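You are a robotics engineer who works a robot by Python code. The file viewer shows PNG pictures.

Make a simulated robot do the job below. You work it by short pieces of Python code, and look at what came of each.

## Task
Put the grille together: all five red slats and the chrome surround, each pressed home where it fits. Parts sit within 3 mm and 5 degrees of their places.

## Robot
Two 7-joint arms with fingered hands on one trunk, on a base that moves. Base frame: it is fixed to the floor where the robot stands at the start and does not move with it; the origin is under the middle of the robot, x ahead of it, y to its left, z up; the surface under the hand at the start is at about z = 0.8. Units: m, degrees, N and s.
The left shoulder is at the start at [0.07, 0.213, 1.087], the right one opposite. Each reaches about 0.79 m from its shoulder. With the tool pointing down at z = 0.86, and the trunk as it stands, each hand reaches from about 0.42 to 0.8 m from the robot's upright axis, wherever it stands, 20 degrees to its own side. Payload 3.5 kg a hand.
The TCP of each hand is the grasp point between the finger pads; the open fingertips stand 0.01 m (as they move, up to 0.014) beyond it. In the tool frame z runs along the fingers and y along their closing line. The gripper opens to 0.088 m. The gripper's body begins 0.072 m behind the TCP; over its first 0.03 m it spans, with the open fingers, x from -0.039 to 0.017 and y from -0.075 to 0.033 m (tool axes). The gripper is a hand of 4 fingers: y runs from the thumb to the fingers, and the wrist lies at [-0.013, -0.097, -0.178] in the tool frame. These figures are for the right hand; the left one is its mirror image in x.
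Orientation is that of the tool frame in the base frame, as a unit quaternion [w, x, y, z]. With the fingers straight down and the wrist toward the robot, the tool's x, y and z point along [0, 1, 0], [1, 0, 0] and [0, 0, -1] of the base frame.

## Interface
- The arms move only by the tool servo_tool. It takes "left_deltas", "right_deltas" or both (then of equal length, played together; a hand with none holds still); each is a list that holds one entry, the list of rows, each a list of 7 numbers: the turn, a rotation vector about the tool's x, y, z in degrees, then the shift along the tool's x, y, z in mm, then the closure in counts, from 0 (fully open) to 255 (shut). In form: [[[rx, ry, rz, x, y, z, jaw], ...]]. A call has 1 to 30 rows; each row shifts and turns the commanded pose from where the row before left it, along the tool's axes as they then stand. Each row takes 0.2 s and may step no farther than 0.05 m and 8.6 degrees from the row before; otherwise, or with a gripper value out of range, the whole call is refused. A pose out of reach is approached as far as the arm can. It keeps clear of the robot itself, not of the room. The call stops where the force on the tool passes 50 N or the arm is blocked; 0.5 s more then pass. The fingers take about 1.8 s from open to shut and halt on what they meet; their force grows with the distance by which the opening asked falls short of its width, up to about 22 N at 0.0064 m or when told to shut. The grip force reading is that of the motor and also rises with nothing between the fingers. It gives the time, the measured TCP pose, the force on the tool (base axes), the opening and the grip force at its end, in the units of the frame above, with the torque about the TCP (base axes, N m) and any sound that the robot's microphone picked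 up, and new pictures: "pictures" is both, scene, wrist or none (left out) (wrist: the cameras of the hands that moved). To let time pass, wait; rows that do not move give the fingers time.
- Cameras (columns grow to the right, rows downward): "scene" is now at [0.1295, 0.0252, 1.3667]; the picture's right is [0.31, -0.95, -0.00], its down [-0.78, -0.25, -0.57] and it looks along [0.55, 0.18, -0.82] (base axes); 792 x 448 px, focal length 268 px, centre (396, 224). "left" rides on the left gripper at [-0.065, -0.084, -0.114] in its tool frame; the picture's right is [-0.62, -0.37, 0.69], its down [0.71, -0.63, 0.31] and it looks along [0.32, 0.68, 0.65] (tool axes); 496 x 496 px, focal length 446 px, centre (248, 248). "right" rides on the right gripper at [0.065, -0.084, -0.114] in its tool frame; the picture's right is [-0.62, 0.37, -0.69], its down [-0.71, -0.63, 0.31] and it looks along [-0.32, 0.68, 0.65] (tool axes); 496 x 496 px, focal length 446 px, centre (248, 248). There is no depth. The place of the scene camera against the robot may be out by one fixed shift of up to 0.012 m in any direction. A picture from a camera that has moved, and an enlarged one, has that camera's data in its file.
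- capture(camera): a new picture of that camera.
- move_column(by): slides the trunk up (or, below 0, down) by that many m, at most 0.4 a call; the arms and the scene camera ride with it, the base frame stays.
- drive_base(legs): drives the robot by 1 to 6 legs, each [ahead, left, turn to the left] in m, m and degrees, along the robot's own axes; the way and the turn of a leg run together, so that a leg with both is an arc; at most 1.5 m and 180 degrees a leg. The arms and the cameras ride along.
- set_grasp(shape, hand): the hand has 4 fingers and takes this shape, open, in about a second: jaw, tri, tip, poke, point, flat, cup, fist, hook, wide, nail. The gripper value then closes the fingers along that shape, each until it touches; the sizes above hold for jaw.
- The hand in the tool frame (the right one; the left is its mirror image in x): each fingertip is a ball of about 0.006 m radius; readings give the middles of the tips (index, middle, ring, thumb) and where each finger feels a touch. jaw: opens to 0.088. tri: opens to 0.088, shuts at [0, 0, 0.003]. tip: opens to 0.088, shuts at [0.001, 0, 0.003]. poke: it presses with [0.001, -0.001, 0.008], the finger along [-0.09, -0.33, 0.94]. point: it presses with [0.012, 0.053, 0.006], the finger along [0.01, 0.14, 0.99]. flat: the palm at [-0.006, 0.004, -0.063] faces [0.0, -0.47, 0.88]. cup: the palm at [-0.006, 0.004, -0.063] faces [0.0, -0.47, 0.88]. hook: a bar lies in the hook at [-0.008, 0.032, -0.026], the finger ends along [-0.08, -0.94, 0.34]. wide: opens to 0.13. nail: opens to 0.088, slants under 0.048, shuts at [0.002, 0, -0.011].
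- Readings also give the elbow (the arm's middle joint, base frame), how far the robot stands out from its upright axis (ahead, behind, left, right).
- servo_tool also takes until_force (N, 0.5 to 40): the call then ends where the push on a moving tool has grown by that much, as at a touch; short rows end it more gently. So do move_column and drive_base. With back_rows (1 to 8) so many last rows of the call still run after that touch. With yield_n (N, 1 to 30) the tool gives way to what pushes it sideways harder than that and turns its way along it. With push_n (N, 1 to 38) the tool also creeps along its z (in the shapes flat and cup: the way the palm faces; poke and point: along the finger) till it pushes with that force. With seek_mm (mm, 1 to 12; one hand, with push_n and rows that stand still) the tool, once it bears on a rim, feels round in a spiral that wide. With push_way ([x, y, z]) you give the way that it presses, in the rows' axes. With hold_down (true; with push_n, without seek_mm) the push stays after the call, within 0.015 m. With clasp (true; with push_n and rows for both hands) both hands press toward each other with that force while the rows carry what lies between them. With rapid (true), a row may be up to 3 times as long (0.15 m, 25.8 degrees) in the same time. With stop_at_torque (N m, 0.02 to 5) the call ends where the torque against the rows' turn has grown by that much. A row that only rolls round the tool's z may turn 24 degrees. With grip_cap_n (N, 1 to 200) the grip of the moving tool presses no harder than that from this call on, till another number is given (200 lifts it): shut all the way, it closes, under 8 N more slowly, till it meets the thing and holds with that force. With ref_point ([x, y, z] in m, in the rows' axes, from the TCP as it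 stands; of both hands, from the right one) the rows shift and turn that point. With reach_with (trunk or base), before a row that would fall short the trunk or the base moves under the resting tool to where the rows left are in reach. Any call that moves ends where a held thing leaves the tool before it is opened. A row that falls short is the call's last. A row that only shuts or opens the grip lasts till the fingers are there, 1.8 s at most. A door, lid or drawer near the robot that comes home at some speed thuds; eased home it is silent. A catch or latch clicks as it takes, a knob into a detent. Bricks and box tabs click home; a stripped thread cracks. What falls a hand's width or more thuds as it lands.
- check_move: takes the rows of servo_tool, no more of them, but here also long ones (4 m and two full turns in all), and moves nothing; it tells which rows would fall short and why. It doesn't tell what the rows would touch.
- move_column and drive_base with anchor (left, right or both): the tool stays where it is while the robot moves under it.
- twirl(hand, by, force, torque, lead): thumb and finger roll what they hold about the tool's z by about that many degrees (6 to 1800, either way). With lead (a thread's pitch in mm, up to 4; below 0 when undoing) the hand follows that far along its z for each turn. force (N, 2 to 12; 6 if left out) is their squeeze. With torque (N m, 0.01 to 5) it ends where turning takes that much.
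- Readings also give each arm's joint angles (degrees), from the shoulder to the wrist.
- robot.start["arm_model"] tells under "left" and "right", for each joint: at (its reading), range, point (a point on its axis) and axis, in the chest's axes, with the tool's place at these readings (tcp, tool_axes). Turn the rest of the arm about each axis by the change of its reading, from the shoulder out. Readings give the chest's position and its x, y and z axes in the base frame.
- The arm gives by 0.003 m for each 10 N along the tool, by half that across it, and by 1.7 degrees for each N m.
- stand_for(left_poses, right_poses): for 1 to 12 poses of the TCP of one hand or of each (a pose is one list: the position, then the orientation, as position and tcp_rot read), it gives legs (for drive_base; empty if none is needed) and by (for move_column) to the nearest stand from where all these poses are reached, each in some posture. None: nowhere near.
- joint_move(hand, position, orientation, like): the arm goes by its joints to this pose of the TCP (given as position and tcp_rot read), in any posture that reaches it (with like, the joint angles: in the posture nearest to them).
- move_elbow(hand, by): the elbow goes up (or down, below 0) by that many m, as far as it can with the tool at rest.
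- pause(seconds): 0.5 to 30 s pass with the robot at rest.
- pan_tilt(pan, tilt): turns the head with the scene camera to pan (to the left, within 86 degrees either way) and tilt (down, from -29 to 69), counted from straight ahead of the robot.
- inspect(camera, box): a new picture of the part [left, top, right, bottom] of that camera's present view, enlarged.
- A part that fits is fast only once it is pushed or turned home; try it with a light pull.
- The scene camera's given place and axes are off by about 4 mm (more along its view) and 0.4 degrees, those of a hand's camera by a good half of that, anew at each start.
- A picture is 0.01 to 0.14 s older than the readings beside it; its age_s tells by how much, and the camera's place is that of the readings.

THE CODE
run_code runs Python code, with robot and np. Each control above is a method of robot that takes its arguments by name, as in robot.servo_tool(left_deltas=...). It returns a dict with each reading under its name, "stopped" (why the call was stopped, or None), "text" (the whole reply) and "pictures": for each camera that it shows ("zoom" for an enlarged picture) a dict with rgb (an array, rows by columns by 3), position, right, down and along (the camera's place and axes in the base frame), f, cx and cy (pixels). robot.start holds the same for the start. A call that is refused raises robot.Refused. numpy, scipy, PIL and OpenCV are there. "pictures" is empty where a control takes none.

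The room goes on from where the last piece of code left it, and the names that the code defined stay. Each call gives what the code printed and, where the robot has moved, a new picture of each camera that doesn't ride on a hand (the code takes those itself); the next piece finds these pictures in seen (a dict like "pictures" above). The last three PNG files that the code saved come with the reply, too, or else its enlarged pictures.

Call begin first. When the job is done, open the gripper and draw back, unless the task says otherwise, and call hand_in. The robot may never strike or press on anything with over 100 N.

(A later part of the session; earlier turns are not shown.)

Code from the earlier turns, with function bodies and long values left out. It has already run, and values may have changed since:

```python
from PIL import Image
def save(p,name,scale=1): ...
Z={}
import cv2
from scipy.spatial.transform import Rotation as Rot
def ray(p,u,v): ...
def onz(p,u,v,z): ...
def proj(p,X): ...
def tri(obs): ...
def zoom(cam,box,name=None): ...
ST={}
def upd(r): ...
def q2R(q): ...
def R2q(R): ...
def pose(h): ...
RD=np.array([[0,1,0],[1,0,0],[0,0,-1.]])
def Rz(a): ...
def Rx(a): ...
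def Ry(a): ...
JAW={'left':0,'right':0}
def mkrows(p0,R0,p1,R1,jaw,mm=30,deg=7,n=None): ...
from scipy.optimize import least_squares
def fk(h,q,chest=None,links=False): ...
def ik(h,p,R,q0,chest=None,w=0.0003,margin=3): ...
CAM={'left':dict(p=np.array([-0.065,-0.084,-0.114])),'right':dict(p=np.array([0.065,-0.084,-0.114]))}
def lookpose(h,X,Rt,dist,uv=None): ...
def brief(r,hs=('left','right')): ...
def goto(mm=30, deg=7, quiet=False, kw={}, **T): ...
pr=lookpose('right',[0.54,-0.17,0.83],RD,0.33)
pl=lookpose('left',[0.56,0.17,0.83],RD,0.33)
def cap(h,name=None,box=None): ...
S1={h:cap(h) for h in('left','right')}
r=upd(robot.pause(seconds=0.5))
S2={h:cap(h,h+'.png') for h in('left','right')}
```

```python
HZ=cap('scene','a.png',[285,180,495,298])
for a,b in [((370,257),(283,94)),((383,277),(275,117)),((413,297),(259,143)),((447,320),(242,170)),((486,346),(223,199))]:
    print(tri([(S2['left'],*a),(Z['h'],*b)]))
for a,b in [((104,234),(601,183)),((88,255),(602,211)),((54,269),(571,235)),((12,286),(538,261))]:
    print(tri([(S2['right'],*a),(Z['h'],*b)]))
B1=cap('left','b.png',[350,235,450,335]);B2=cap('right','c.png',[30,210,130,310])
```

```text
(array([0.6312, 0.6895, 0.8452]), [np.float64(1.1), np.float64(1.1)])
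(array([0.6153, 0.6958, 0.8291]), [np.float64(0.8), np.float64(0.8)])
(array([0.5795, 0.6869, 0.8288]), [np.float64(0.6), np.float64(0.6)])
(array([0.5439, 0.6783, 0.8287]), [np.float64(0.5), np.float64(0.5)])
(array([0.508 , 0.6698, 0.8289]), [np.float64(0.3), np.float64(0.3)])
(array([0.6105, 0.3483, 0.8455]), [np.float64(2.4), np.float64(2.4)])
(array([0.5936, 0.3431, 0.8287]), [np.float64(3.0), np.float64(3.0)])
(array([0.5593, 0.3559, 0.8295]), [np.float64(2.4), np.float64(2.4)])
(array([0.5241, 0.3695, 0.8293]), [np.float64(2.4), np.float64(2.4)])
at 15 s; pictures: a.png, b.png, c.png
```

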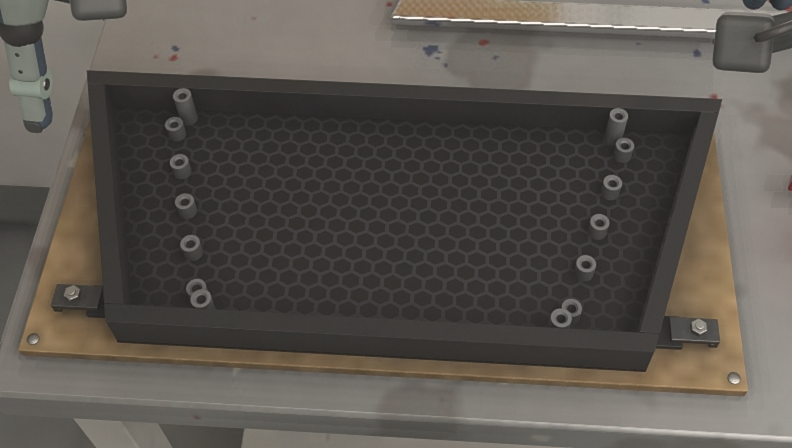

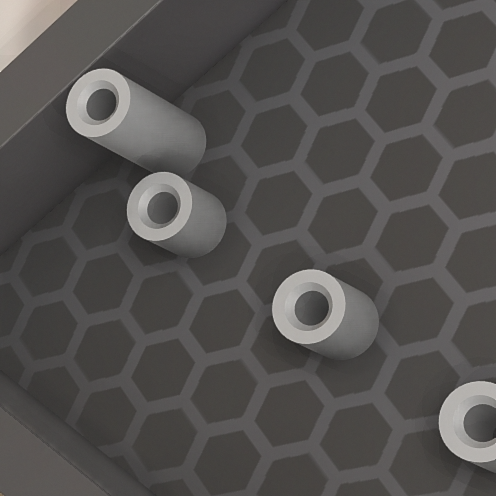

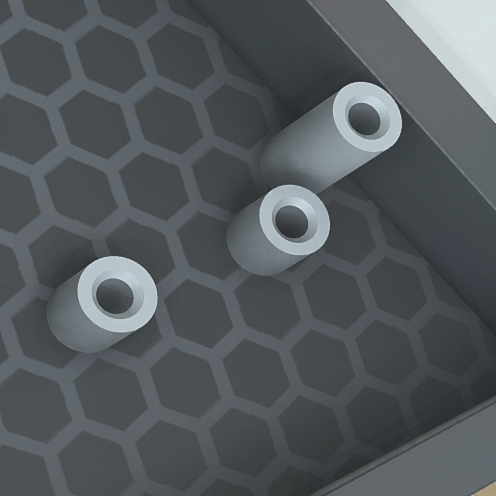

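```python
from scipy.ndimage import map_coordinates, gaussian_filter
def rect(p,c,half,ppm,z=None,ex=None,ey=None):
    # plan view: up = +x, right = -y
    c=np.asarray(c,float); hw,hh=(half,half) if np.isscalar(half) else half
    ex=np.array([0,-1,0.]) if ex is None else np.asarray(ex); ey=np.array([-1,0,0.]) if ey is None else np.asarray(ey)
    a=np.arange(-int(hw*ppm),int(hw*ppm)+1)/ppm/1000; b=np.arange(-int(hh*ppm),int(hh*ppm)+1)/ppm/1000
    G=c+a[None,:,None]*ex+b[:,None,None]*ey
    uv=proj(p,G)-0.5
    return cv2.remap(np.asarray(p['rgb']).astype(np.uint8),uv[...,0].astype(np.float32),uv[...,1].astype(np.float32),cv2.INTER_CUBIC),G
def samp(p,g,X):
    uv=proj(p,X)-0.5
    return map_coordinates(g,[uv[...,1],uv[...,0]],order=1,mode='nearest')
def ring(p,c,search=6,ro=7.0,ri=4.8):
    im,G=rect(p,c,search+9,6); g=im.astype(np.float32).mean(2)
    yy,xx=np.mgrid[-54:55,-54:55]/6; rr=np.hypot(xx,yy)
    T=np.where((rr>ri)&(rr<ro),1.0,np.where(rr<ri-1.2,0.2,np.where(rr<ri,0.65,0.15))).astype(np.float32)
    m=cv2.matchTemplate(g,T,cv2.TM_CCOEFF_NORMED); j,i=np.unravel_index(m.argmax(),m.shape)
    X=G[j+54,i+54].copy(); sc=m.max()
    g=gaussian_filter(np.asarray(p['rgb']).astype(float).mean(2),0.8)
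    th=np.linspace(0,2*np.pi,72,endpoint=False); D=np.stack([np.cos(th),np.sin(th),0*th],1)
    for it in range(2):
        rs=np.arange(ro-1.2,ro+1.2,0.03); V=samp(p,g,X+D[:,None,:]*rs[None,:,None]/1000)
        dV=gaussian_filter(-np.gradient(V,axis=1),(0,3)); k=dV.argmax(1); e=rs[k]
        s=least_squares(lambda w:w[0]*D[:,0]+w[1]*D[:,1]+w[2]-e,[0,0,ro],loss='cauchy',f_scale=0.08)
        X[:2]+=s.x[:2]/1000
    return X,s.x[2],sc,np.median(abs(s.fun))
SOCK={'L4':[0.6153,0.6958,0.829],'L3':[0.5795,0.6869,0.829],'L2':[0.5439,0.6783,0.829],'L1':[0.508,0.6698,0.829],'L0':[0.472,0.661,0.829],'LF':[0.6312,0.6895,0.845],
      'R4':[0.5936,0.3431,0.829],'R3':[0.5593,0.3559,0.829],'R2':[0.5241,0.3695,0.829],'R1':[0.489,0.382,0.829],'R0':[0.454,0.395,0.829],'RF':[0.6105,0.3483,0.845]}
SOCK['LN']=onz(HZ,200,298,0.845);SOCK['RN']=onz(HZ,561,317,0.845)
SOCK={k:np.array(v) for k,v in SOCK.items()}
for k in('L4','L3','LF'): print(k,ring(B1,SOCK[k]))
for k in('R4','R3','RF'): print(k,ring(B2,SOCK[k]))
for k in SOCK: print(k,ring(HZ,SOCK[k],search=8))
```

```text
L4 (array([0.6154, 0.6963, 0.829 ]), np.float64(6.896140548859621), np.float32(0.80742127), np.float64(0.018572738999470317))
L3 (array([0.5794, 0.6875, 0.829 ]), np.float64(6.895932740164821), np.float32(0.84806186), np.float64(0.01539087306125575))
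LF (array([0.6312, 0.6891, 0.845 ]), np.float64(6.8980776407930104), np.float32(0.78690624), np.float64(0.016392171474063577))
R4 (array([0.5917, 0.3437, 0.829 ]), np.float64(6.954166347169328), np.float32(0.83986163), np.float64(0.015225488909890839))
R3 (array([0.5567, 0.3568, 0.829 ]), np.float64(6.95440999673553), np.float32(0.88361436), np.float64(0.014927923491678374))
RF (array([0.6086, 0.3492, 0.845 ]), np.float64(6.963423182918884), np.float32(0.8067681), np.float64(0.020332553648382046))
L4 (array([0.6187, 0.6996, 0.829 ]), np.float64(7.078231781565344), np.float32(0.8044784), np.float64(0.08573863427227835))
L3 (array([0.5821, 0.6905, 0.829 ]), np.float64(7.046314271510706), np.float32(0.8398077), np.float64(0.09013059595130946))
L2 (array([0.5456, 0.6813, 0.829 ]), np.float64(7.017688693840637), np.float32(0.8405023), np.float64(0.09276538313202831))
L1 (array([0.5091, 0.6722, 0.829 ]), np.float64(7.064496534274497), np.float32(0.8729021), np.float64(0.08625088927043967))
L0 (array([0.464 , 0.6585, 0.829 ]), np.float64(7.236472664418239), np.float32(0.80682164), np.float64(0.11032180570776884))
LF (array([0.6349, 0.6924, 0.845 ]), np.float64(7.1109350997781196), np.float32(0.7985515), np.float64(0.08616056019732499))
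R4 (array([0.5991, 0.3439, 0.829 ]), np.float64(7.064688654684932), np.float32(0.8293567), np.float64(0.10473381667165604))
R3 (array([0.5637, 0.3572, 0.829 ]), np.float64(7.102143576875846), np.float32(0.87241644), np.float64(0.11330640653943735))
R2 (array([0.5283, 0.3705, 0.829 ]), np.float64(7.071068494089471), np.float32(0.87614954), np.float64(0.09192423552927131))
R1 (array([0.493 , 0.3839, 0.829 ]), np.float64(7.0737397117364225), np.float32(0.88862336), np.float64(0.06590809645656037))
R0 (array([0.4576, 0.3971, 0.829 ]), np.float64(7.073362004475695), np.float32(0.75250673), np.float64(0.08205119687511608))
RF (array([0.6161, 0.3494, 0.845 ]), np.float64(7.050015238266993), np.float32(0.82451075), np.float64(0.11507937854022288))
LN (array([0.4557, 0.6546, 0.845 ]), np.float64(7.054436005641698), np.float32(0.8288297), np.float64(0.09828047633138182))
RN (array([0.4419, 0.4076, 0.845 ]), np.float64(7.098438485272769), np.float32(0.8419323), np.float64(0.10091098866611548))
at 15 s; pictures: none, as the robot has not moved
```

```python
OBS=[]
def free(h,u,v):
    if h=='left': u=496-u
    if not(14<u<482 and 14<v<482): return False
    if v<150: return True
    if v<370: return u<205
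    return u<100
def survey(h,keys=None,store=True,search=6):
    P=cap(h); out={}
    for k in (keys or SOCK):
        X=SOCK[k]
        if (X-P['position'])@P['along']<0.05: continue
        u,v=proj(P,X)
        if h!='scene' and not free(h,u,v): continue
        if h=='scene': box=[max(0,u-50),max(0,v-30),min(792,u+50),min(448,v+30)]
        else:
            u0=np.clip(u-42,0,496-84);v0=np.clip(v-42,0,496-84);box=[u0,v0,u0+84,v0+84]
        Q=cap(h,box=np.round(box))
        Y,rad,sc,res=ring(Q,X,search=search)
        if sc>0.7 and res<0.16 and abs(rad-7)<0.3 and abs(Y-X).max()<search/1000+0.0005:
            out[k]=(Y,rad)
    cam={k:v for k,v in P.items() if k!='rgb'}
    if store: OBS.append((cam,out))
    print(h,' '.join('%s(%.1f,%.1f)'%(k,*((Y-SOCK[k])[:2]*1000)) for k,(Y,_) in out.items()))
    return P,out
def settle(): return upd(robot.pause(seconds=0.5))
survey('left');survey('right');survey('scene',search=8)
XL=np.array([0.55,0.675,0.83]);XR=np.array([0.53,0.37,0.83])
for yaw,pit,dist in[(0,0,0.32),(-40,0,0.32),(-75,0,0.32),(25,0,0.33),(0,25,0.30)]:
    Rl=Rz(yaw)@Ry(pit)@RD; Rr=Rz(-yaw)@Ry(pit)@RD
    pl=lookpose('left',XL,Rl,dist,(390,250)); pr=lookpose('right',XR,Rr,dist,(106,250))
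    print(yaw,pit,pl,pr,[np.round(x,1) for x in ik('left',pl,Rl,ST['left_joint angles'])],[np.round(x,1) for x in ik('right',pr,Rr,ST['right_joint angles'])])
```

```text
left L4(0.1,0.5) L3(-0.1,0.6) L2(-0.5,0.3) LF(0.0,-0.5)
right R4(-1.9,0.6) R3(-2.6,0.8) R2(-2.4,0.3) RF(-2.0,0.9)
scene L4(3.4,3.8) L3(2.7,3.5) L2(1.7,3.0) L1(1.1,2.3) L0(-8.0,-2.5) LF(3.8,2.8) R4(5.6,0.6) R3(4.4,1.1) R2(4.2,0.9) R1(4.0,1.8) R0(3.7,2.1) RF(5.7,0.9) LN(-0.3,-0.7) RN(-0.7,-0.2)
0 0 [0.4627 0.7002 0.9848] [0.441  0.3443 0.9831] [array([149.7, -12.5,  -8.8, 130.7, -13.6,  17.5,   3.9]), np.float64(0.0), np.float64(0.0)] [array([149.5,   7.2,  18.3, 135. ,  21. ,  19.9,   8.2]), np.float64(0.0), np.float64(0.0)]
-40 0 [0.4993 0.7505 0.9848] [0.4783 0.2931 0.9831] [array([140.8,  10.8, -20.4, 109.8, -37.4,  -7.8, -49.1]), np.float64(0.0), np.float64(0.0)] [array([146.5,  30.7,   4. , 118.7,  -3.6,  -4.9, -58.6]), np.float64(0.0), np.float64(0.0)]
-75 0 [0.5517 0.7659 0.9848] [0.5318 0.2774 0.9831] [array([122.8,  20.2, -13.4,  70.9, -54.1, -41.7, -59. ]), np.float64(0.0), np.float64(0.0)] [array([130.9,  27.3,   4.2,  87.4, -21.6, -41.2, -78.8]), np.float64(0.0), np.float64(0.0)]
25 0 [0.4558 0.6576 0.9931] [0.4341 0.3877 0.9914] [array([154.4, -20. ,  13.3, 128.6,  15.2,   4.3,  46.2]), np.float64(0.0), np.float64(0.0)] [array([152. , -12.7,  30.5, 129.8,  34.4,   2.5,  51.5]), np.float64(0.0), np.float64(0.0)]
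0 25 [0.5389 0.7026 0.9875] [0.5168 0.3418 0.9867] [array([134.6,  -6.7,  -9.6,  89.7, -14. , -32.6,   7.9]), np.float64(0.0), np.float64(0.0)] [array([136.7,   5.5,  16.1,  95.8,  18.8, -29.1,  -4.4]), np.float64(0.0), np.float64(0.0)]
at 15 s; pictures: 071_zoom.png, 072_zoom.png, 073_zoom.png
```

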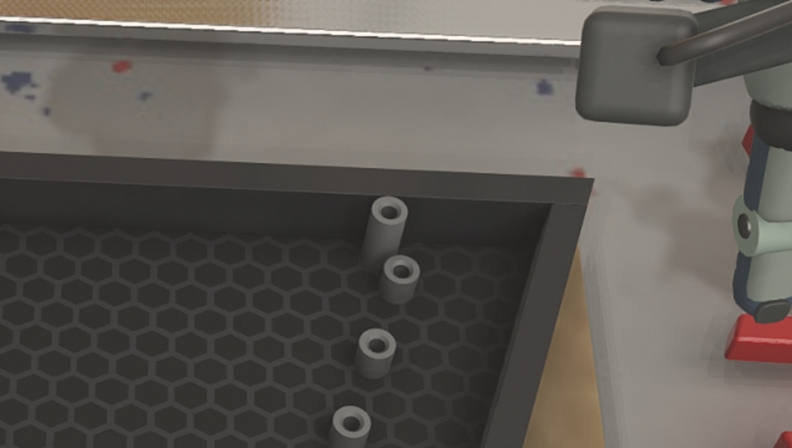

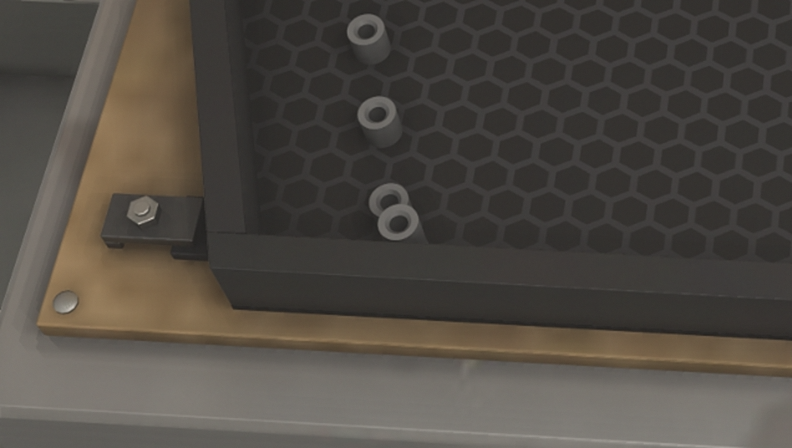

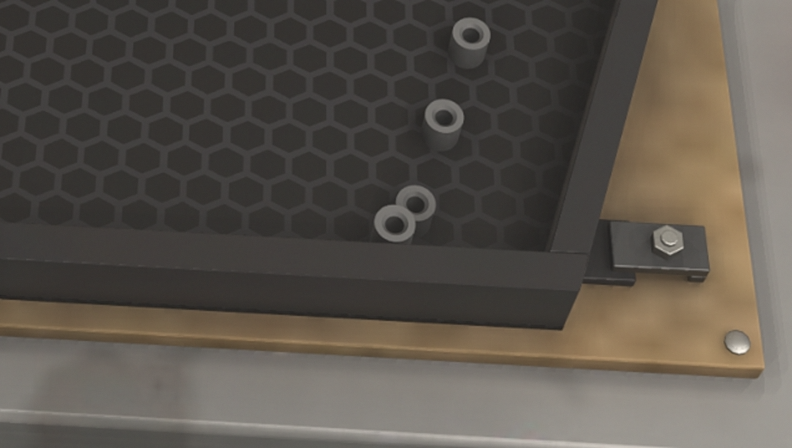

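```python
del OBS[2][1]['L0']
for yaw,pit,dist in[(0,0,0.32),(-40,0,0.32),(-70,0,0.32),(0,25,0.30),(25,10,0.33)]:
    Rl=Rz(yaw)@Ry(pit)@RD; Rr=Rz(-yaw)@Ry(pit)@RD
    pl=lookpose('left',XL,Rl,dist,(390,250)); pr=lookpose('right',XR,Rr,dist,(106,250))
    r=goto(left=(pl,Rl),right=(pr,Rr),quiet=True); r=settle()
    print(np.round((pose('left')[0]-pl)*1000,1),np.round((pose('right')[0]-pr)*1000,1))
    a,_=survey('left');b,_=survey('right')
save(a,'a.png');save(b,'b.png')
```

```text
[ 0.8 -1.4 -2. ] [-0.9 -0.6 -0.9]
left L4(-1.7,0.2) L3(-1.8,0.2) L2(-2.1,-0.1) L1(-2.2,-0.4) LF(-1.8,-0.8)
right R4(-0.9,1.0) R3(-1.7,1.3) R2(-1.7,0.8) R1(-1.7,1.4) RF(-0.8,1.3)
[-1.4 -1.2  2.5] [3.1 2.4 0.2]
left L4(-2.9,4.3) L3(-2.9,4.3) L2(-3.1,3.9) L1(-3.0,3.4)
right R4(-0.8,-1.8) R3(-1.6,-1.4) R2(-1.4,-1.9) R1(-1.4,-1.2)
[ 1.1  2.5 -2.2] [-0.3 -0.7  0.6]
left L4(-2.9,4.4) L3(-3.0,4.4) L2(-3.3,4.0) L1(-3.3,3.5) R4(-2.4,6.5)
right L4(-1.7,-2.0) L3(-2.0,-2.1) L2(-2.6,-2.4) LF(-1.5,-2.8) R4(1.4,-2.1) R3(0.6,-1.7) R2(0.8,-2.2) R1(0.8,-1.5) RF(1.3,-1.6)
[-1.5 -0.6  0.5] [ 0.5 -0.3 -1.5]
left L4(-1.1,1.4) L3(-1.2,1.4) L2(-1.5,1.1) L1(-1.5,0.7)
right R4(-0.7,0.1) R3(-1.5,0.5) R2(-1.4,0.0) R1(-1.5,0.7)
[-0.5 -0.4  0.7] [-3.4  0.5  2.3]
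left L4(1.4,-0.7) L3(1.3,-0.7) L2(1.0,-0.9) L1(0.9,-1.3) L0(1.0,-1.4) LF(1.3,-1.7) LN(0.4,-3.8)
right R4(-0.0,1.8) R3(-0.9,2.1) R2(-1.0,1.7) R1(-1.2,2.4) R0(-1.4,2.6) RF(0.1,2.0)
at 28 s; pictures: scene, a.png, b.png
```

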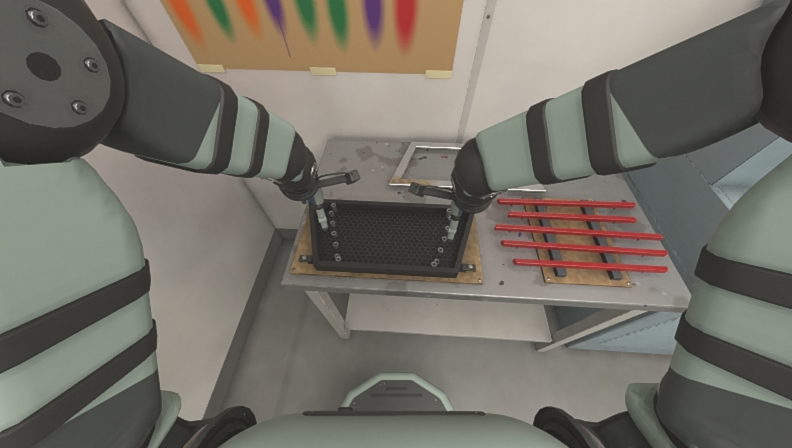

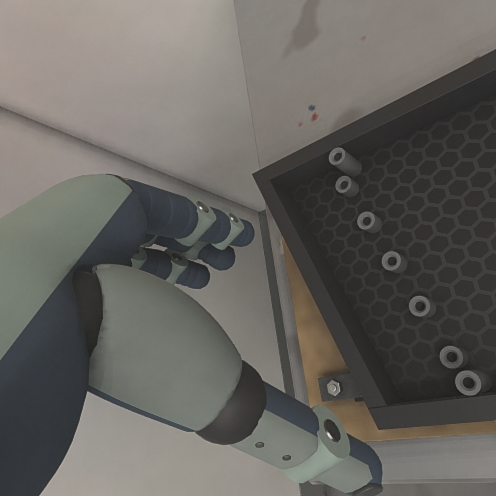

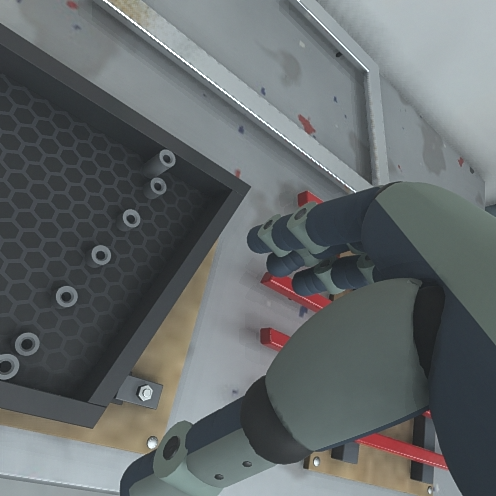

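```python
CAL={h:np.zeros(6) for h in('left','right','scene')}
def corr(P,c=None):
    if c is None: c=CAL[P['cam']]
    Rc=np.stack([P['right'],P['down'],P['along']],1); Q=dict(P)
    Q['position']=np.array(P['position'])+Rc@c[:3]/1000
    Rn=Rc@Rot.from_rotvec(np.radians(c[3:6])).as_matrix()
    Q['right'],Q['down'],Q['along']=Rn.T
    return Q
def sockmodel(w):
    cx,cy,ang,z,dz,pitch,h0,dh,xf,hf,xn,hn=w
    Rm=Rz(ang);c=np.array([cx,cy,z]);o={}
    for s,n in((1,'L'),(-1,'R')):
        for i in range(5): o[n+str(i)]=c+Rm@np.array([(i-2)*pitch,s*(h0+(i-2)*dh),0])
        o[n+'F']=c+Rm@np.array([xf,s*hf,dz]);o[n+'N']=c+Rm@np.array([xn,s*hn,dz])
    return o
w0=np.array([0.533,0.524,-3.5,0.829,0.016,0.0355,0.155,0.011,0.088,0.171,-0.088,0.124])
def BA(obs,verbose=True):
    names=['left','right','scene']; nv=len(obs)
    def f(x):
        S=sockmodel(x[:12]); res=[]
        for j,(cam,out) in enumerate(obs):
            c=x[12+6*names.index(cam['cam']):][:6]+x[30+6*j:][:6]
            Q=corr(cam,c)
            for k,(Y,rad) in out.items():
                res+=list((proj(Q,S[k])-proj(cam,Y))/0.12)
        res+=list(x[12:24]/np.tile([2,2,2,.25,.25,.25],2))+list(x[24:30]/np.array([6,6,6,.4,.4,.4]))
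        res+=list(x[30:]/np.tile([.3,.3,.3,.04,.04,.04],nv))
        return np.array(res)
    x0=np.r_[w0,np.zeros(18+6*nv)]
    s=least_squares(f,x0,x_scale=np.r_[[1e-3]*2,1,[1e-3]*9,np.ones(18+6*nv)],loss='soft_l1')
    sd=np.sqrt(np.diag(np.linalg.inv(s.jac.T@s.jac)))
    if verbose:
        print('w',s.x[:12],'\nsd',sd[:12]); 
        for i,n in enumerate(names): print(n,s.x[12+6*i:18+6*i],sd[12+6*i:18+6*i])
        print(np.round(s.x[30:].reshape(-1,6),2)); print('rms',np.sqrt(np.mean(s.fun**2)))
    return s.x
x=BA(OBS)
```

```text
w [ 0.5348  0.5263 -3.4529  0.8277  0.0163  0.036   0.1559  0.0113  0.0884  0.1719 -0.0884  0.1239] 
sd [0.0003 0.0003 0.0924 0.0009 0.0001 0.0001 0.0003 0.     0.0002 0.0003 0.0002 0.0002]
left [-3.0884  0.6108 -2.6683 -0.0843 -0.1201  0.078 ] [0.9308 0.5983 0.9675 0.0962 0.0913 0.0792]
right [-0.9123 -2.7061  1.1351 -0.1658  0.2661  0.2287] [0.8483 0.5961 0.9378 0.0939 0.0745 0.0792]
scene [ 1.3633 -0.4608 -1.0142 -0.232  -0.1146  0.2397] [1.8009 2.6194 1.6619 0.1889 0.1343 0.0931]
[[ 0.07  0.02 -0.23 -0.    0.01 -0.  ]
 [ 0.06 -0.12 -0.17  0.01  0.01  0.01]
 [ 0.   -0.   -0.   -0.   -0.    0.  ]
 [-0.22  0.04  0.65 -0.01 -0.02  0.  ]
 [-0.11  0.22  0.26 -0.05 -0.01  0.  ]
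 [ 0.27 -0.75  0.    0.12  0.02  0.  ]
 [ 0.19 -0.2   0.3   0.02  0.02  0.  ]
 [ 0.14  0.29  0.17 -0.02  0.01  0.02]
 [-0.06  0.05 -0.27 -0.    0.01  0.  ]
 [-0.02 -0.59 -0.17  0.03 -0.   -0.01]
 [ 0.17 -0.3  -0.61  0.03  0.01  0.  ]
 [-0.39  0.87 -0.14 -0.05 -0.04 -0.  ]
 [-0.32  0.35  0.38 -0.04 -0.03 -0.02]]
rms 0.5774515078361975
at 28 s; pictures: none, as the robot has not moved
```

```python
W=x[:12].copy(); SOCK=sockmodel(W)
for i,n in enumerate(['left','right','scene']): CAL[n]=x[12+6*i:18+6*i].copy()
def grip(h,c,n=1,**kw):
    JAW[h]=int(c)
    r=upd(robot.servo_tool(**{h+'_deltas':[[[0,0,0,0,0,0,int(c)]]*n]},**kw)); 
    print(h,c,'w',ST[h+'_grip_width'],'gf',ST[h+'_grip_force'],ST[h+'_fingertips'],{k:v for k,v in r.items() if 'touch' in k or 'sound' in k or 'heard' in k}); return r
pr=np.array([0.56,0.38,1.03])
Rl=Rz(-50)@Ry(-35)@RD
pl=lookpose('left',pr+[0,0,0.03],Rl,0.30,(380,200)); print(pl,ik('left',pl,Rl,ST['left_joint angles']))
print(pl+Rl@CAM['left']['p'])
for hh in ('left','right'): CAM[hh]['p']=np.array([-0.065 if hh=='left' else 0.065,-0.084,-0.114])
for yaw in(-30,-45,-60,-75):
  for pit in (-20,-35,-50):
    Rl=Rz(yaw)@Ry(pit)@RD
    pl=lookpose('left',pr+[0,0,0.03],Rl,0.30,(380,200)); print(yaw,pit,pl,pl+Rl@CAM['left']['p'],[np.round(v) for v in ik('left',pl,Rl,ST['left_joint angles'])])
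```

```text
[0.4976 0.5267 1.1046] (array([146.7551,  16.9099,  10.4838, 124.2735, -38.382 ,  19.5695, -57.1717]), np.float64(0.0027037354104483225), np.float64(0.0016470927839263075))
[0.3628 0.5881 1.1484]
-30 -20 [0.4664 0.4891 1.141 ] [0.3318 0.4918 1.2194] [array([167.,   1.,  32., 126.,   5.,  14.,  -5.]), np.float64(0.0), np.float64(0.0)]
-30 -35 [0.4522 0.4973 1.1031] [0.3035 0.5081 1.1484] [array([162.,  -6.,  25., 139.,  -6.,  50.,  -8.]), np.float64(0.0), np.float64(0.0)]
-30 -50 [0.447  0.5003 1.0623] [0.2922 0.5147 1.0713] [array([129.,   2.,  43., 141.,  51.,  88.,  17.]), np.float64(0.0), np.float64(0.0)]
-45 -20 [0.4978 0.5096 1.141 ] [0.3685 0.5471 1.2194] [array([161.,   3.,  14., 118., -22.,   5., -27.]), np.float64(0.0), np.float64(0.0)]
-45 -35 [0.4863 0.5212 1.1031] [0.3454 0.5701 1.1484] [array([149.,  15.,  12., 129., -35.,  28., -54.]), np.float64(0.0), np.float64(0.0)]
-45 -50 [0.482  0.5254 1.0623] [0.3361 0.5794 1.0713] [array([120.,  29.,  18., 130., -62.,  33., -98.]), np.float64(0.0), np.float64(0.0)]
-60 -20 [0.5335 0.5213 1.141 ] [0.4182 0.5909 1.2194] [array([150.,   8.,  10., 101., -35., -11., -39.]), np.float64(0.0), np.float64(0.0)]
-60 -35 [0.5253 0.5355 1.1031] [0.4019 0.6192 1.1484] [array([140.,  19.,   9., 110., -45.,   3., -59.]), np.float64(0.0), np.float64(0.0)]
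-60 -50 [0.5223 0.5406 1.0623] [0.3954 0.6305 1.0713] [array([122.,  28.,  12., 110., -61.,   7., -79.]), np.float64(0.0), np.float64(0.0)]
-75 -20 [0.571  0.5234 1.141 ] [0.4777 0.6204 1.2194] [array([135.,  10.,  12.,  77., -47., -31., -41.]), np.float64(0.0), np.float64(0.0)]
-75 -35 [0.5667 0.5391 1.1031] [0.4692 0.6519 1.1484] [array([126.,  18.,  12.,  83., -56., -20., -52.]), np.float64(0.0), np.float64(0.0)]
-75 -50 [0.5652 0.5449 1.0623] [0.4658 0.6646 1.0713] [array([110.,  24.,  16.,  79., -68., -15., -61.]), np.float64(0.0), np.float64(0.0)]
at 28 s; pictures: none, as the robot has not moved
```

```python
Rl=Rz(-60)@Ry(-35)@RD
pl=lookpose('left',pr+[0,0,0.03],Rl,0.37,(390,180)); print(pl)
r=goto(left=(pl,Rl),right=(pr,RD))
grip('right',180); settle()
P=cap('left','a.png'); u,v=proj(corr(P),pose('right')[0]+[0,0,0.03]); Q=cap('left','b.png',[u-70,v-70,u+70,v+70])
grip('right',220); settle(); Q2=cap('left','c.png',[u-70,v-70,u+70,v+70])
```

```text
[0.5015 0.6012 1.119 ]
t=32.1 stop=None
 left p=[0.503  0.5997 1.1189] ypr=[-60.34 -34.76   0.32] F=[-0.4, 0.3, 0.4] M=[0.0, 0.01, 0.03] w=0.0875 gf=0.1
 right p=[0.5609 0.3797 1.0294] ypr=[-0.16 -0.   -0.16] F=[0.4, 0.6, 0.4] M=[0.03, 0.0, -0.01] w=0.0875 gf=0.2
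  left joints allow a turn about the tool's z of: [160.0, -280.0]
  right joints allow a turn about the tool's z of: [70.0, -150.0]
right 180 w 0.0246 gf 0.0 [[0.0047, 0.0177, 0.003], [-0.0084, 0.0188, 0.0035], [-0.0238, 0.0186, -0.0007], [-0.0002, -0.0204, 0.0025]] {}
right 220 w 0.0118 gf 0.0 [[0.0047, 0.012, 0.0027], [-0.0085, 0.0123, 0.0037], [-0.023, 0.0122, 0.0004], [0.0, -0.0138, 0.0028]] {}
at 37 s; pictures: scene, a.png, b.png, c.png
```

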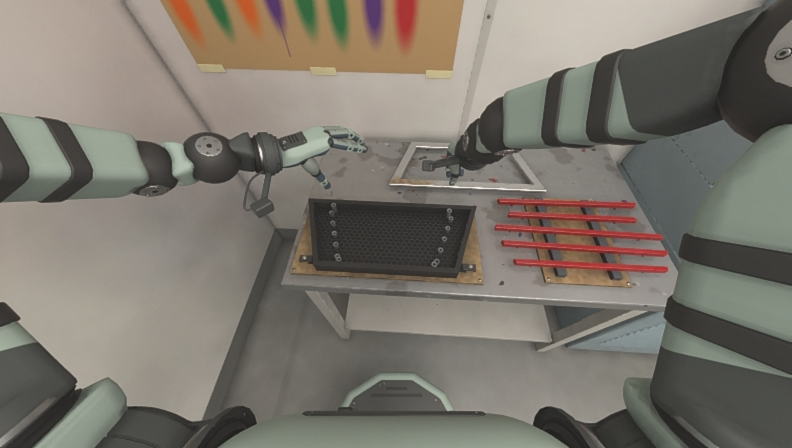

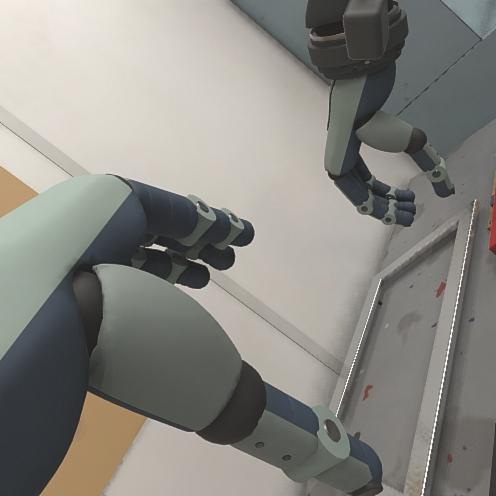

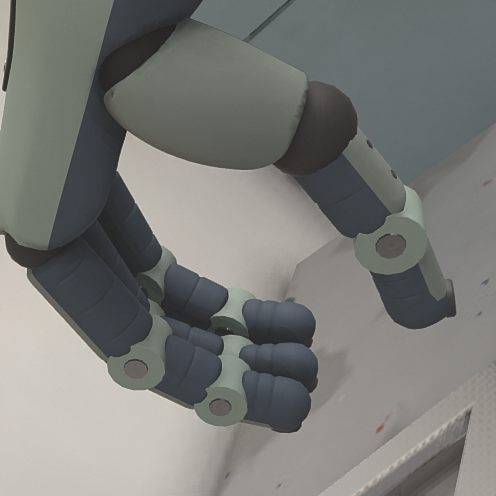

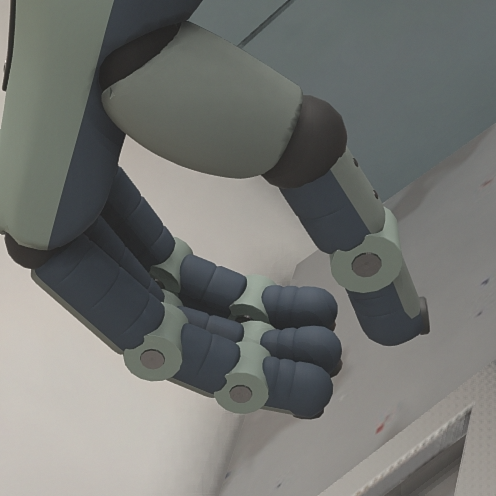

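```python
from PIL import ImageDraw
def plane_img(P,c,ex,ey,half,ppm,name=None,grid=10,marks=[]):
    im,G=rect(P,c,half,ppm,ex=ex,ey=ey); I=Image.fromarray(im); d=ImageDraw.Draw(I,'RGBA')
    hw,hh=(half,half) if np.isscalar(half) else half
    cx,cy=int(hw*ppm),int(hh*ppm)
    if grid:
        for k in range(-int(hw//grid),int(hw//grid)+1):
            d.line([(cx+k*grid*ppm,0),(cx+k*grid*ppm,I.height)],fill=(255,255,0,150 if k==0 else 50)); d.text((cx+k*grid*ppm+2,2),str(k*grid),fill=(255,255,0,255))
        for k in range(-int(hh//grid),int(hh//grid)+1):
            d.line([(0,cy+k*grid*ppm),(I.width,cy+k*grid*ppm)],fill=(255,255,0,150 if k==0 else 50)); d.text((2,cy+k*grid*ppm+2),str(k*grid),fill=(255,255,0,255))
    for (a,b,rr) in marks: d.ellipse([cx+(a-rr)*ppm,cy+(b-rr)*ppm,cx+(a+rr)*ppm,cy+(b+rr)*ppm],outline=(0,255,0,255))
    if name: I.save(name)
    return I
p,Rt=pose('right')
I=plane_img(corr(Q2),p+Rt@[0.003,0,0],Rt[:,1],Rt[:,2],(60,60),7,'a.png',marks=[(t[1]*1000,t[2]*1000,6) for t in ST['right_fingertips']])
```

```text
at 37 s; pictures: a.png
```

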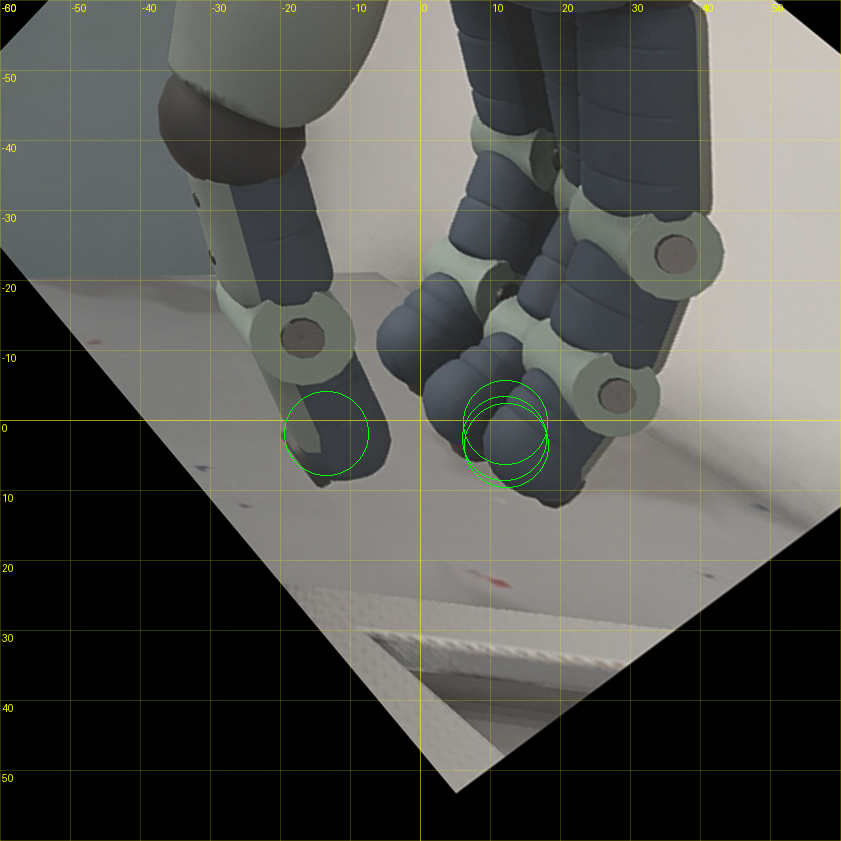

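```python
HC=np.array([W[0],W[1],0]); HR=Rz(W[2])
def hw(x,y,z): return HC+HR@np.array([x,y,0])+[0,0,z]
def toh(X): return HR.T@(np.asarray(X)-HC)
print(toh(tri([(corr(a),253,175),(corr(S2['left']),304,293),(corr(HZ),88,71)])[0]),tri([(corr(a),253,175),(corr(S2['left']),304,293),(corr(HZ),88,71)])[1])
print(toh(tri([(corr(b),251,186),(corr(S2['right']),172,282),(corr(HZ),721,99)])[0]))
ex=HR@[0,-1,0];ey=HR@[-1,0,0]
ims=[plane_img(corr(P),hw(0,yy,0.844),ex,ey,(80,125),3.5,grid=10) for P,yy in((a,0.19),(HZ,0.19),(b,-0.19))]
def hcat(ims,name):
    Wd=sum(i.width for i in ims);Hh=max(i.height for i in ims);O=Image.new('RGB',(Wd,Hh));x0=0
    for i in ims: O.paste(i,(x0,0));x0+=i.width
    O.save(name)
def vcat(ims,name):
    Wd=max(i.width for i in ims);Hh=sum(i.height for i in ims);O=Image.new('RGB',(Wd,Hh));x0=0
    for i in ims: O.paste(i,(0,x0));x0+=i.height
    O.save(name)
hcat([i.point(lambda v:min(255,int(v*1.7))) for i in ims],'a.png')
```

```text
[0.1116 0.2542 0.8401] [np.float64(0.2), np.float64(0.1), np.float64(0.2)]
[ 0.1096 -0.2529  0.8443]
at 37 s; pictures: a.png
```

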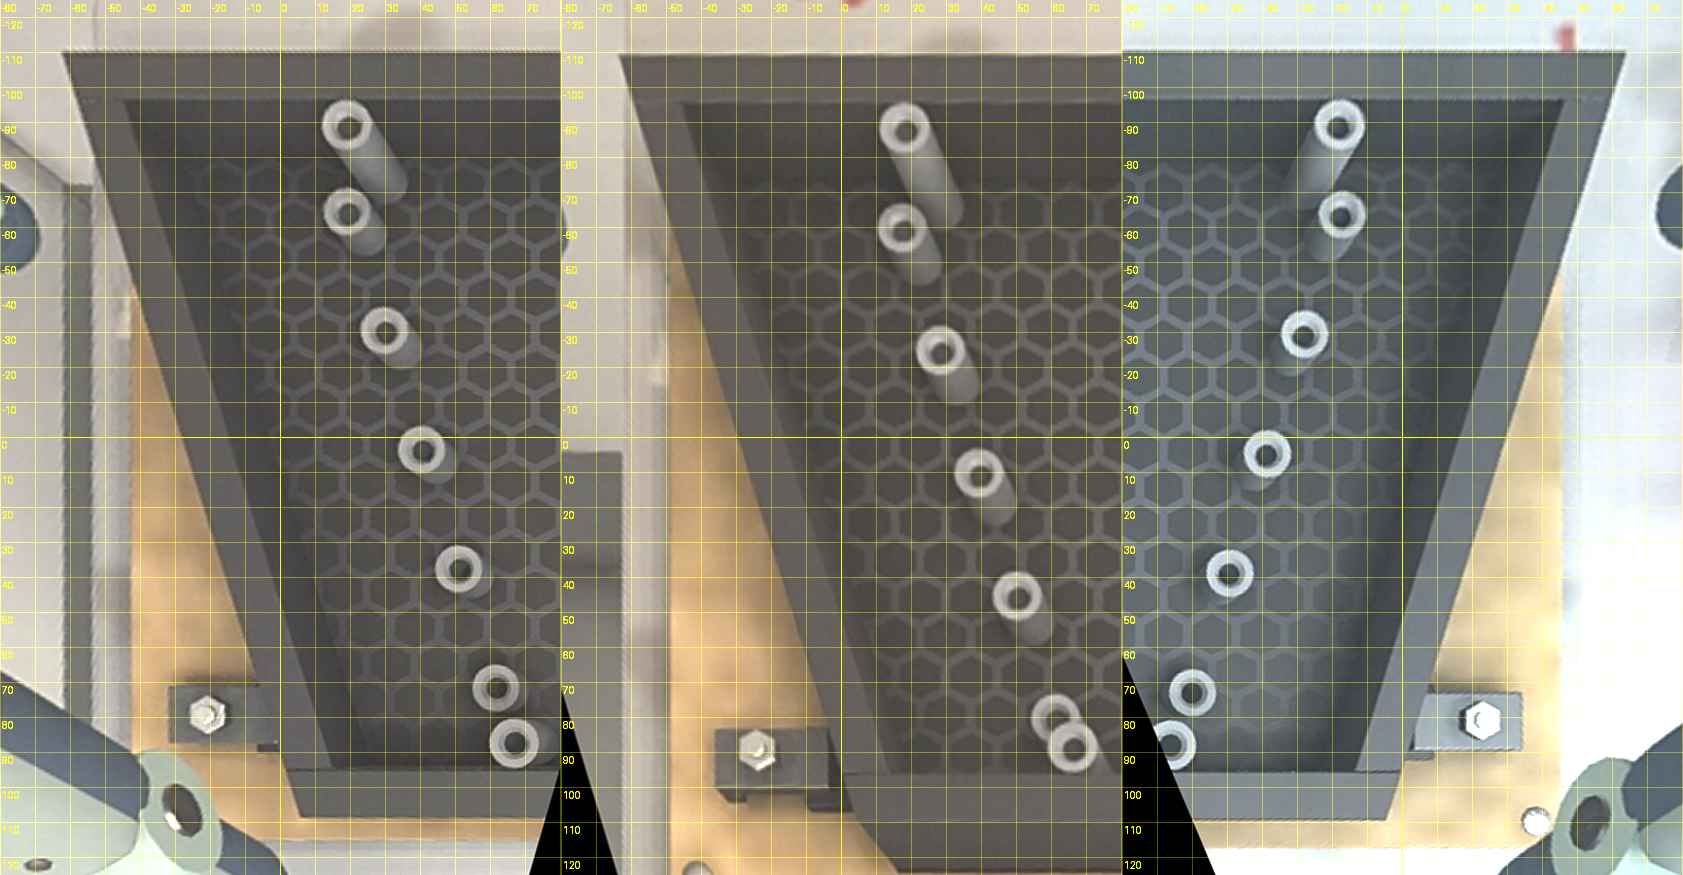

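```python
r=goto(left=(np.array([0.48,0.72,1.04]),RD),right=(np.array([0.48,0.32,1.04]),RD))
r=upd(robot.drive_base(legs=[[0.04,-0.33,0]])); brief(r); print(ST['robot x, y, heading'],ST['chest position'])
r=upd(robot.pan_tilt(pan=-15,tilt=55)); settle()
survey('left')
```

```text
t=39.2 stop=None
 left p=[0.4776 0.7209 1.0401] ypr=[ 0.32  0.   -0.16] F=[0.0, 0.4, -0.1] M=[-0.03, 0.0, 0.0] w=0.0875 gf=0.1
 right p=[0.4812 0.3191 1.0402] ypr=[ 0.   -0.08 -0.08] F=[0.1, -0.8, 0.3] M=[0.0, 0.0, -0.01] w=0.0124 gf=0.1
  left joints allow a turn about the tool's z of: [210.0, -50.0]
  right joints allow a turn about the tool's z of: [120.0, -220.0]
t=41.7 stop=None
 left p=[0.5182 0.3894 1.0409] ypr=[ 0.57 -0.08 -0.41] F=[0.1, 0.2, 0.1] M=[0.0, -0.01, -0.01] w=0.0875 gf=0.0
 right p=[ 0.5209 -0.0115  1.0414] ypr=[ 0.49  0.   -0.16] F=[1.4, 0.2, 0.7] M=[0.02, 0.01, 0.02] w=0.0124 gf=0.1
[0.0388, 0.1716, 0.1] [0.0437, 0.1718, 1.1858]
left R3(0.2,-1.9) R4(-0.2,-1.7) RF(-0.5,-1.7)
at 43 s; pictures: scene, 163_zoom.png, 164_zoom.png, 165_zoom.png
```

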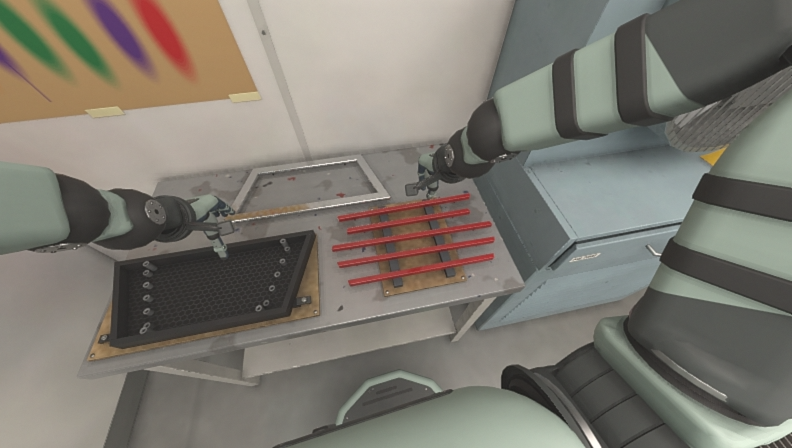

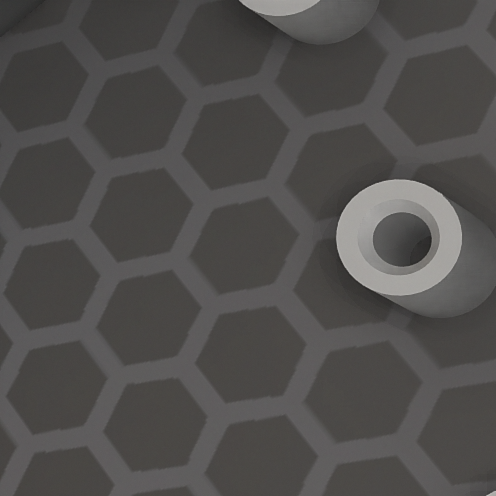

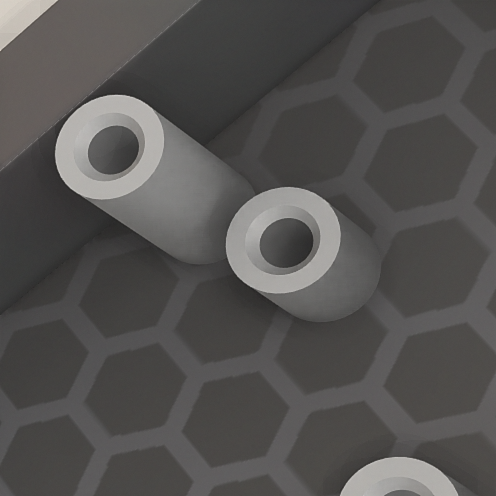

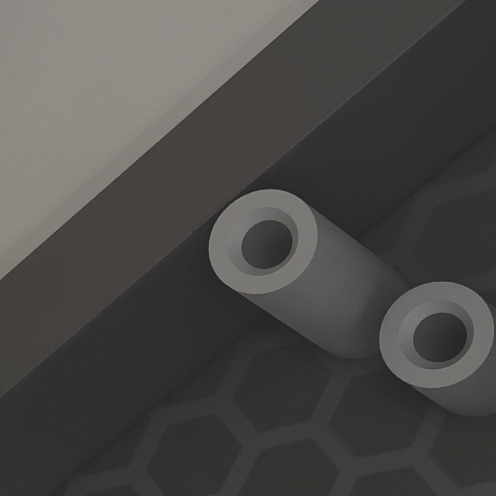

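```python
def chk(o=None):
    cam,out=o or OBS[-1]; Q=corr(cam)
    print(cam['cam'],' '.join('%s(%.1f,%.1f)'%(k,*((onz(Q,*proj(cam,Y),SOCK[k][2])-SOCK[k])[:2]*1000)) for k,(Y,_) in out.items()))
chk()
survey('scene',search=8);chk()
SV=[cap('scene','a.png',[320,180,510,300])]
Rl=Rz(-35)@Ry(-15)@RD; Rr=Rz(10)@Ry(-15)@RD
pl=lookpose('left',[0.57,0.15,0.82],Rl,0.34,(390,200)); pr=lookpose('right',[0.55,-0.15,0.82],Rr,0.34,(106,200))
print(pl,pr,ik('left',pl,Rl,ST['left_joint angles']),ik('right',pr,Rr,ST['right_joint angles']))
```

```text
left R3(0.6,1.0) R4(0.6,1.1) RF(0.6,1.2)
scene L1(0.6,-2.5) L2(0.5,-2.4) L3(0.3,-2.3) L4(0.2,-2.3) LF(0.2,-2.1) LN(0.8,-2.5) R0(2.0,-0.9) R1(2.1,-0.7) R2(2.1,-0.6) R3(2.2,-0.4) R4(2.3,-0.2) RF(2.2,-0.1) RN(1.9,-0.9)
scene L1(0.9,0.9) L2(0.9,0.9) L3(0.9,0.8) L4(0.9,0.8) LF(0.9,0.8) LN(0.9,0.9) R0(0.9,0.9) R1(0.9,1.0) R2(0.9,0.9) R3(0.9,1.0) R4(0.9,1.0) RF(0.9,1.0) RN(0.9,1.0)
[0.4701 0.281  0.9409] [ 0.4034 -0.2255  0.9401] (array([132.6631,  18.3536,   2.3113, 136.6202, -31.0552,  36.595 , -63.6344]), np.float64(0.003100476929264759), np.float64(0.0018276093378553136)) (array([167.    ,  49.7507, -58.1559, 133.3634, -40.2765,  10.9961, -85.6079]), np.float64(0.004279699991214433), np.float64(0.0020066596816736755))
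at 43 s; pictures: a.png
```

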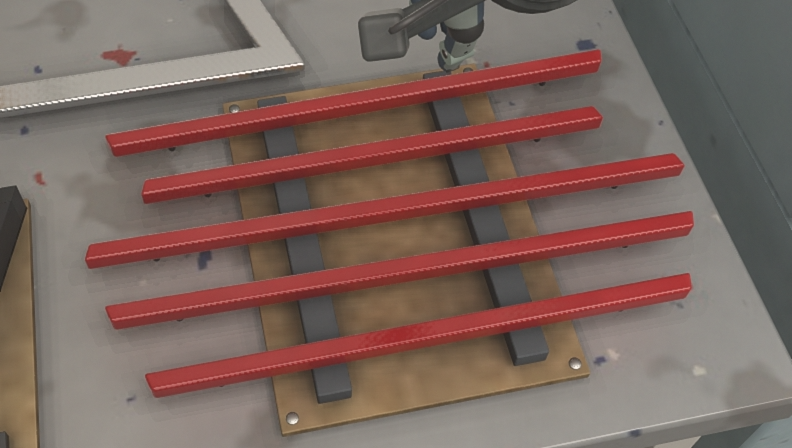

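```python
def zoomat(h,X,half_mm,name=None):
    P=corr(cap(h)); u,v=proj(P,X); d=(np.asarray(X)-P['position'])@P['along']; hp=half_mm/1000/d*P['f']
    Wd,Hh=(792,448) if h=='scene' else (496,496)
    hp=min(hp,Hh/2); hx=hp*Wd/Hh
    u0=np.clip(u-hx,0,Wd-2*hx);v0=np.clip(v-hp,0,Hh-2*hp)
    return cap(h,name,np.round([u0,v0,u0+2*hx,v0+2*hp]))
Rr=Rz(50)@RD; pr=lookpose('right',[0.55,-0.16,0.82],Rr,0.33,(106,230)); print(pr,ik('right',pr,Rr,ST['right_joint angles']))
r=goto(left=(pl,Rl),right=(pr,Rr)); settle()
SV+=[cap('left','a.png'),cap('right','b.png')]
SV+=[zoomat('left',[0.55,0.17,0.82],60,'c.png')]
```

```text
[ 0.5103 -0.2605  0.9765] (array([148.4547,  47.7117, -19.6727,  90.0166, -16.276 , -41.2928, -84.2033]), np.float64(0.0018589021444848372), np.float64(0.0008953862276434006))
t=46.3 stop=None
 left p=[0.47   0.2802 0.9407] ypr=[-34.89 -14.91   0.26] F=[0.1, 0.0, 0.8] M=[0.03, 0.0, 0.02] w=0.0875 gf=0.2
 right p=[ 0.513  -0.26    0.9757] ypr=[49.87  0.04  0.11] F=[0.2, -0.5, 0.0] M=[0.03, -0.02, 0.03] w=0.0124 gf=0.1
  left joints allow a turn about the tool's z of: [150.0, -10.0]
  right joints allow a turn about the tool's z of: [310.0, -150.0]
at 47 s; pictures: scene, a.png, b.png, c.png
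```

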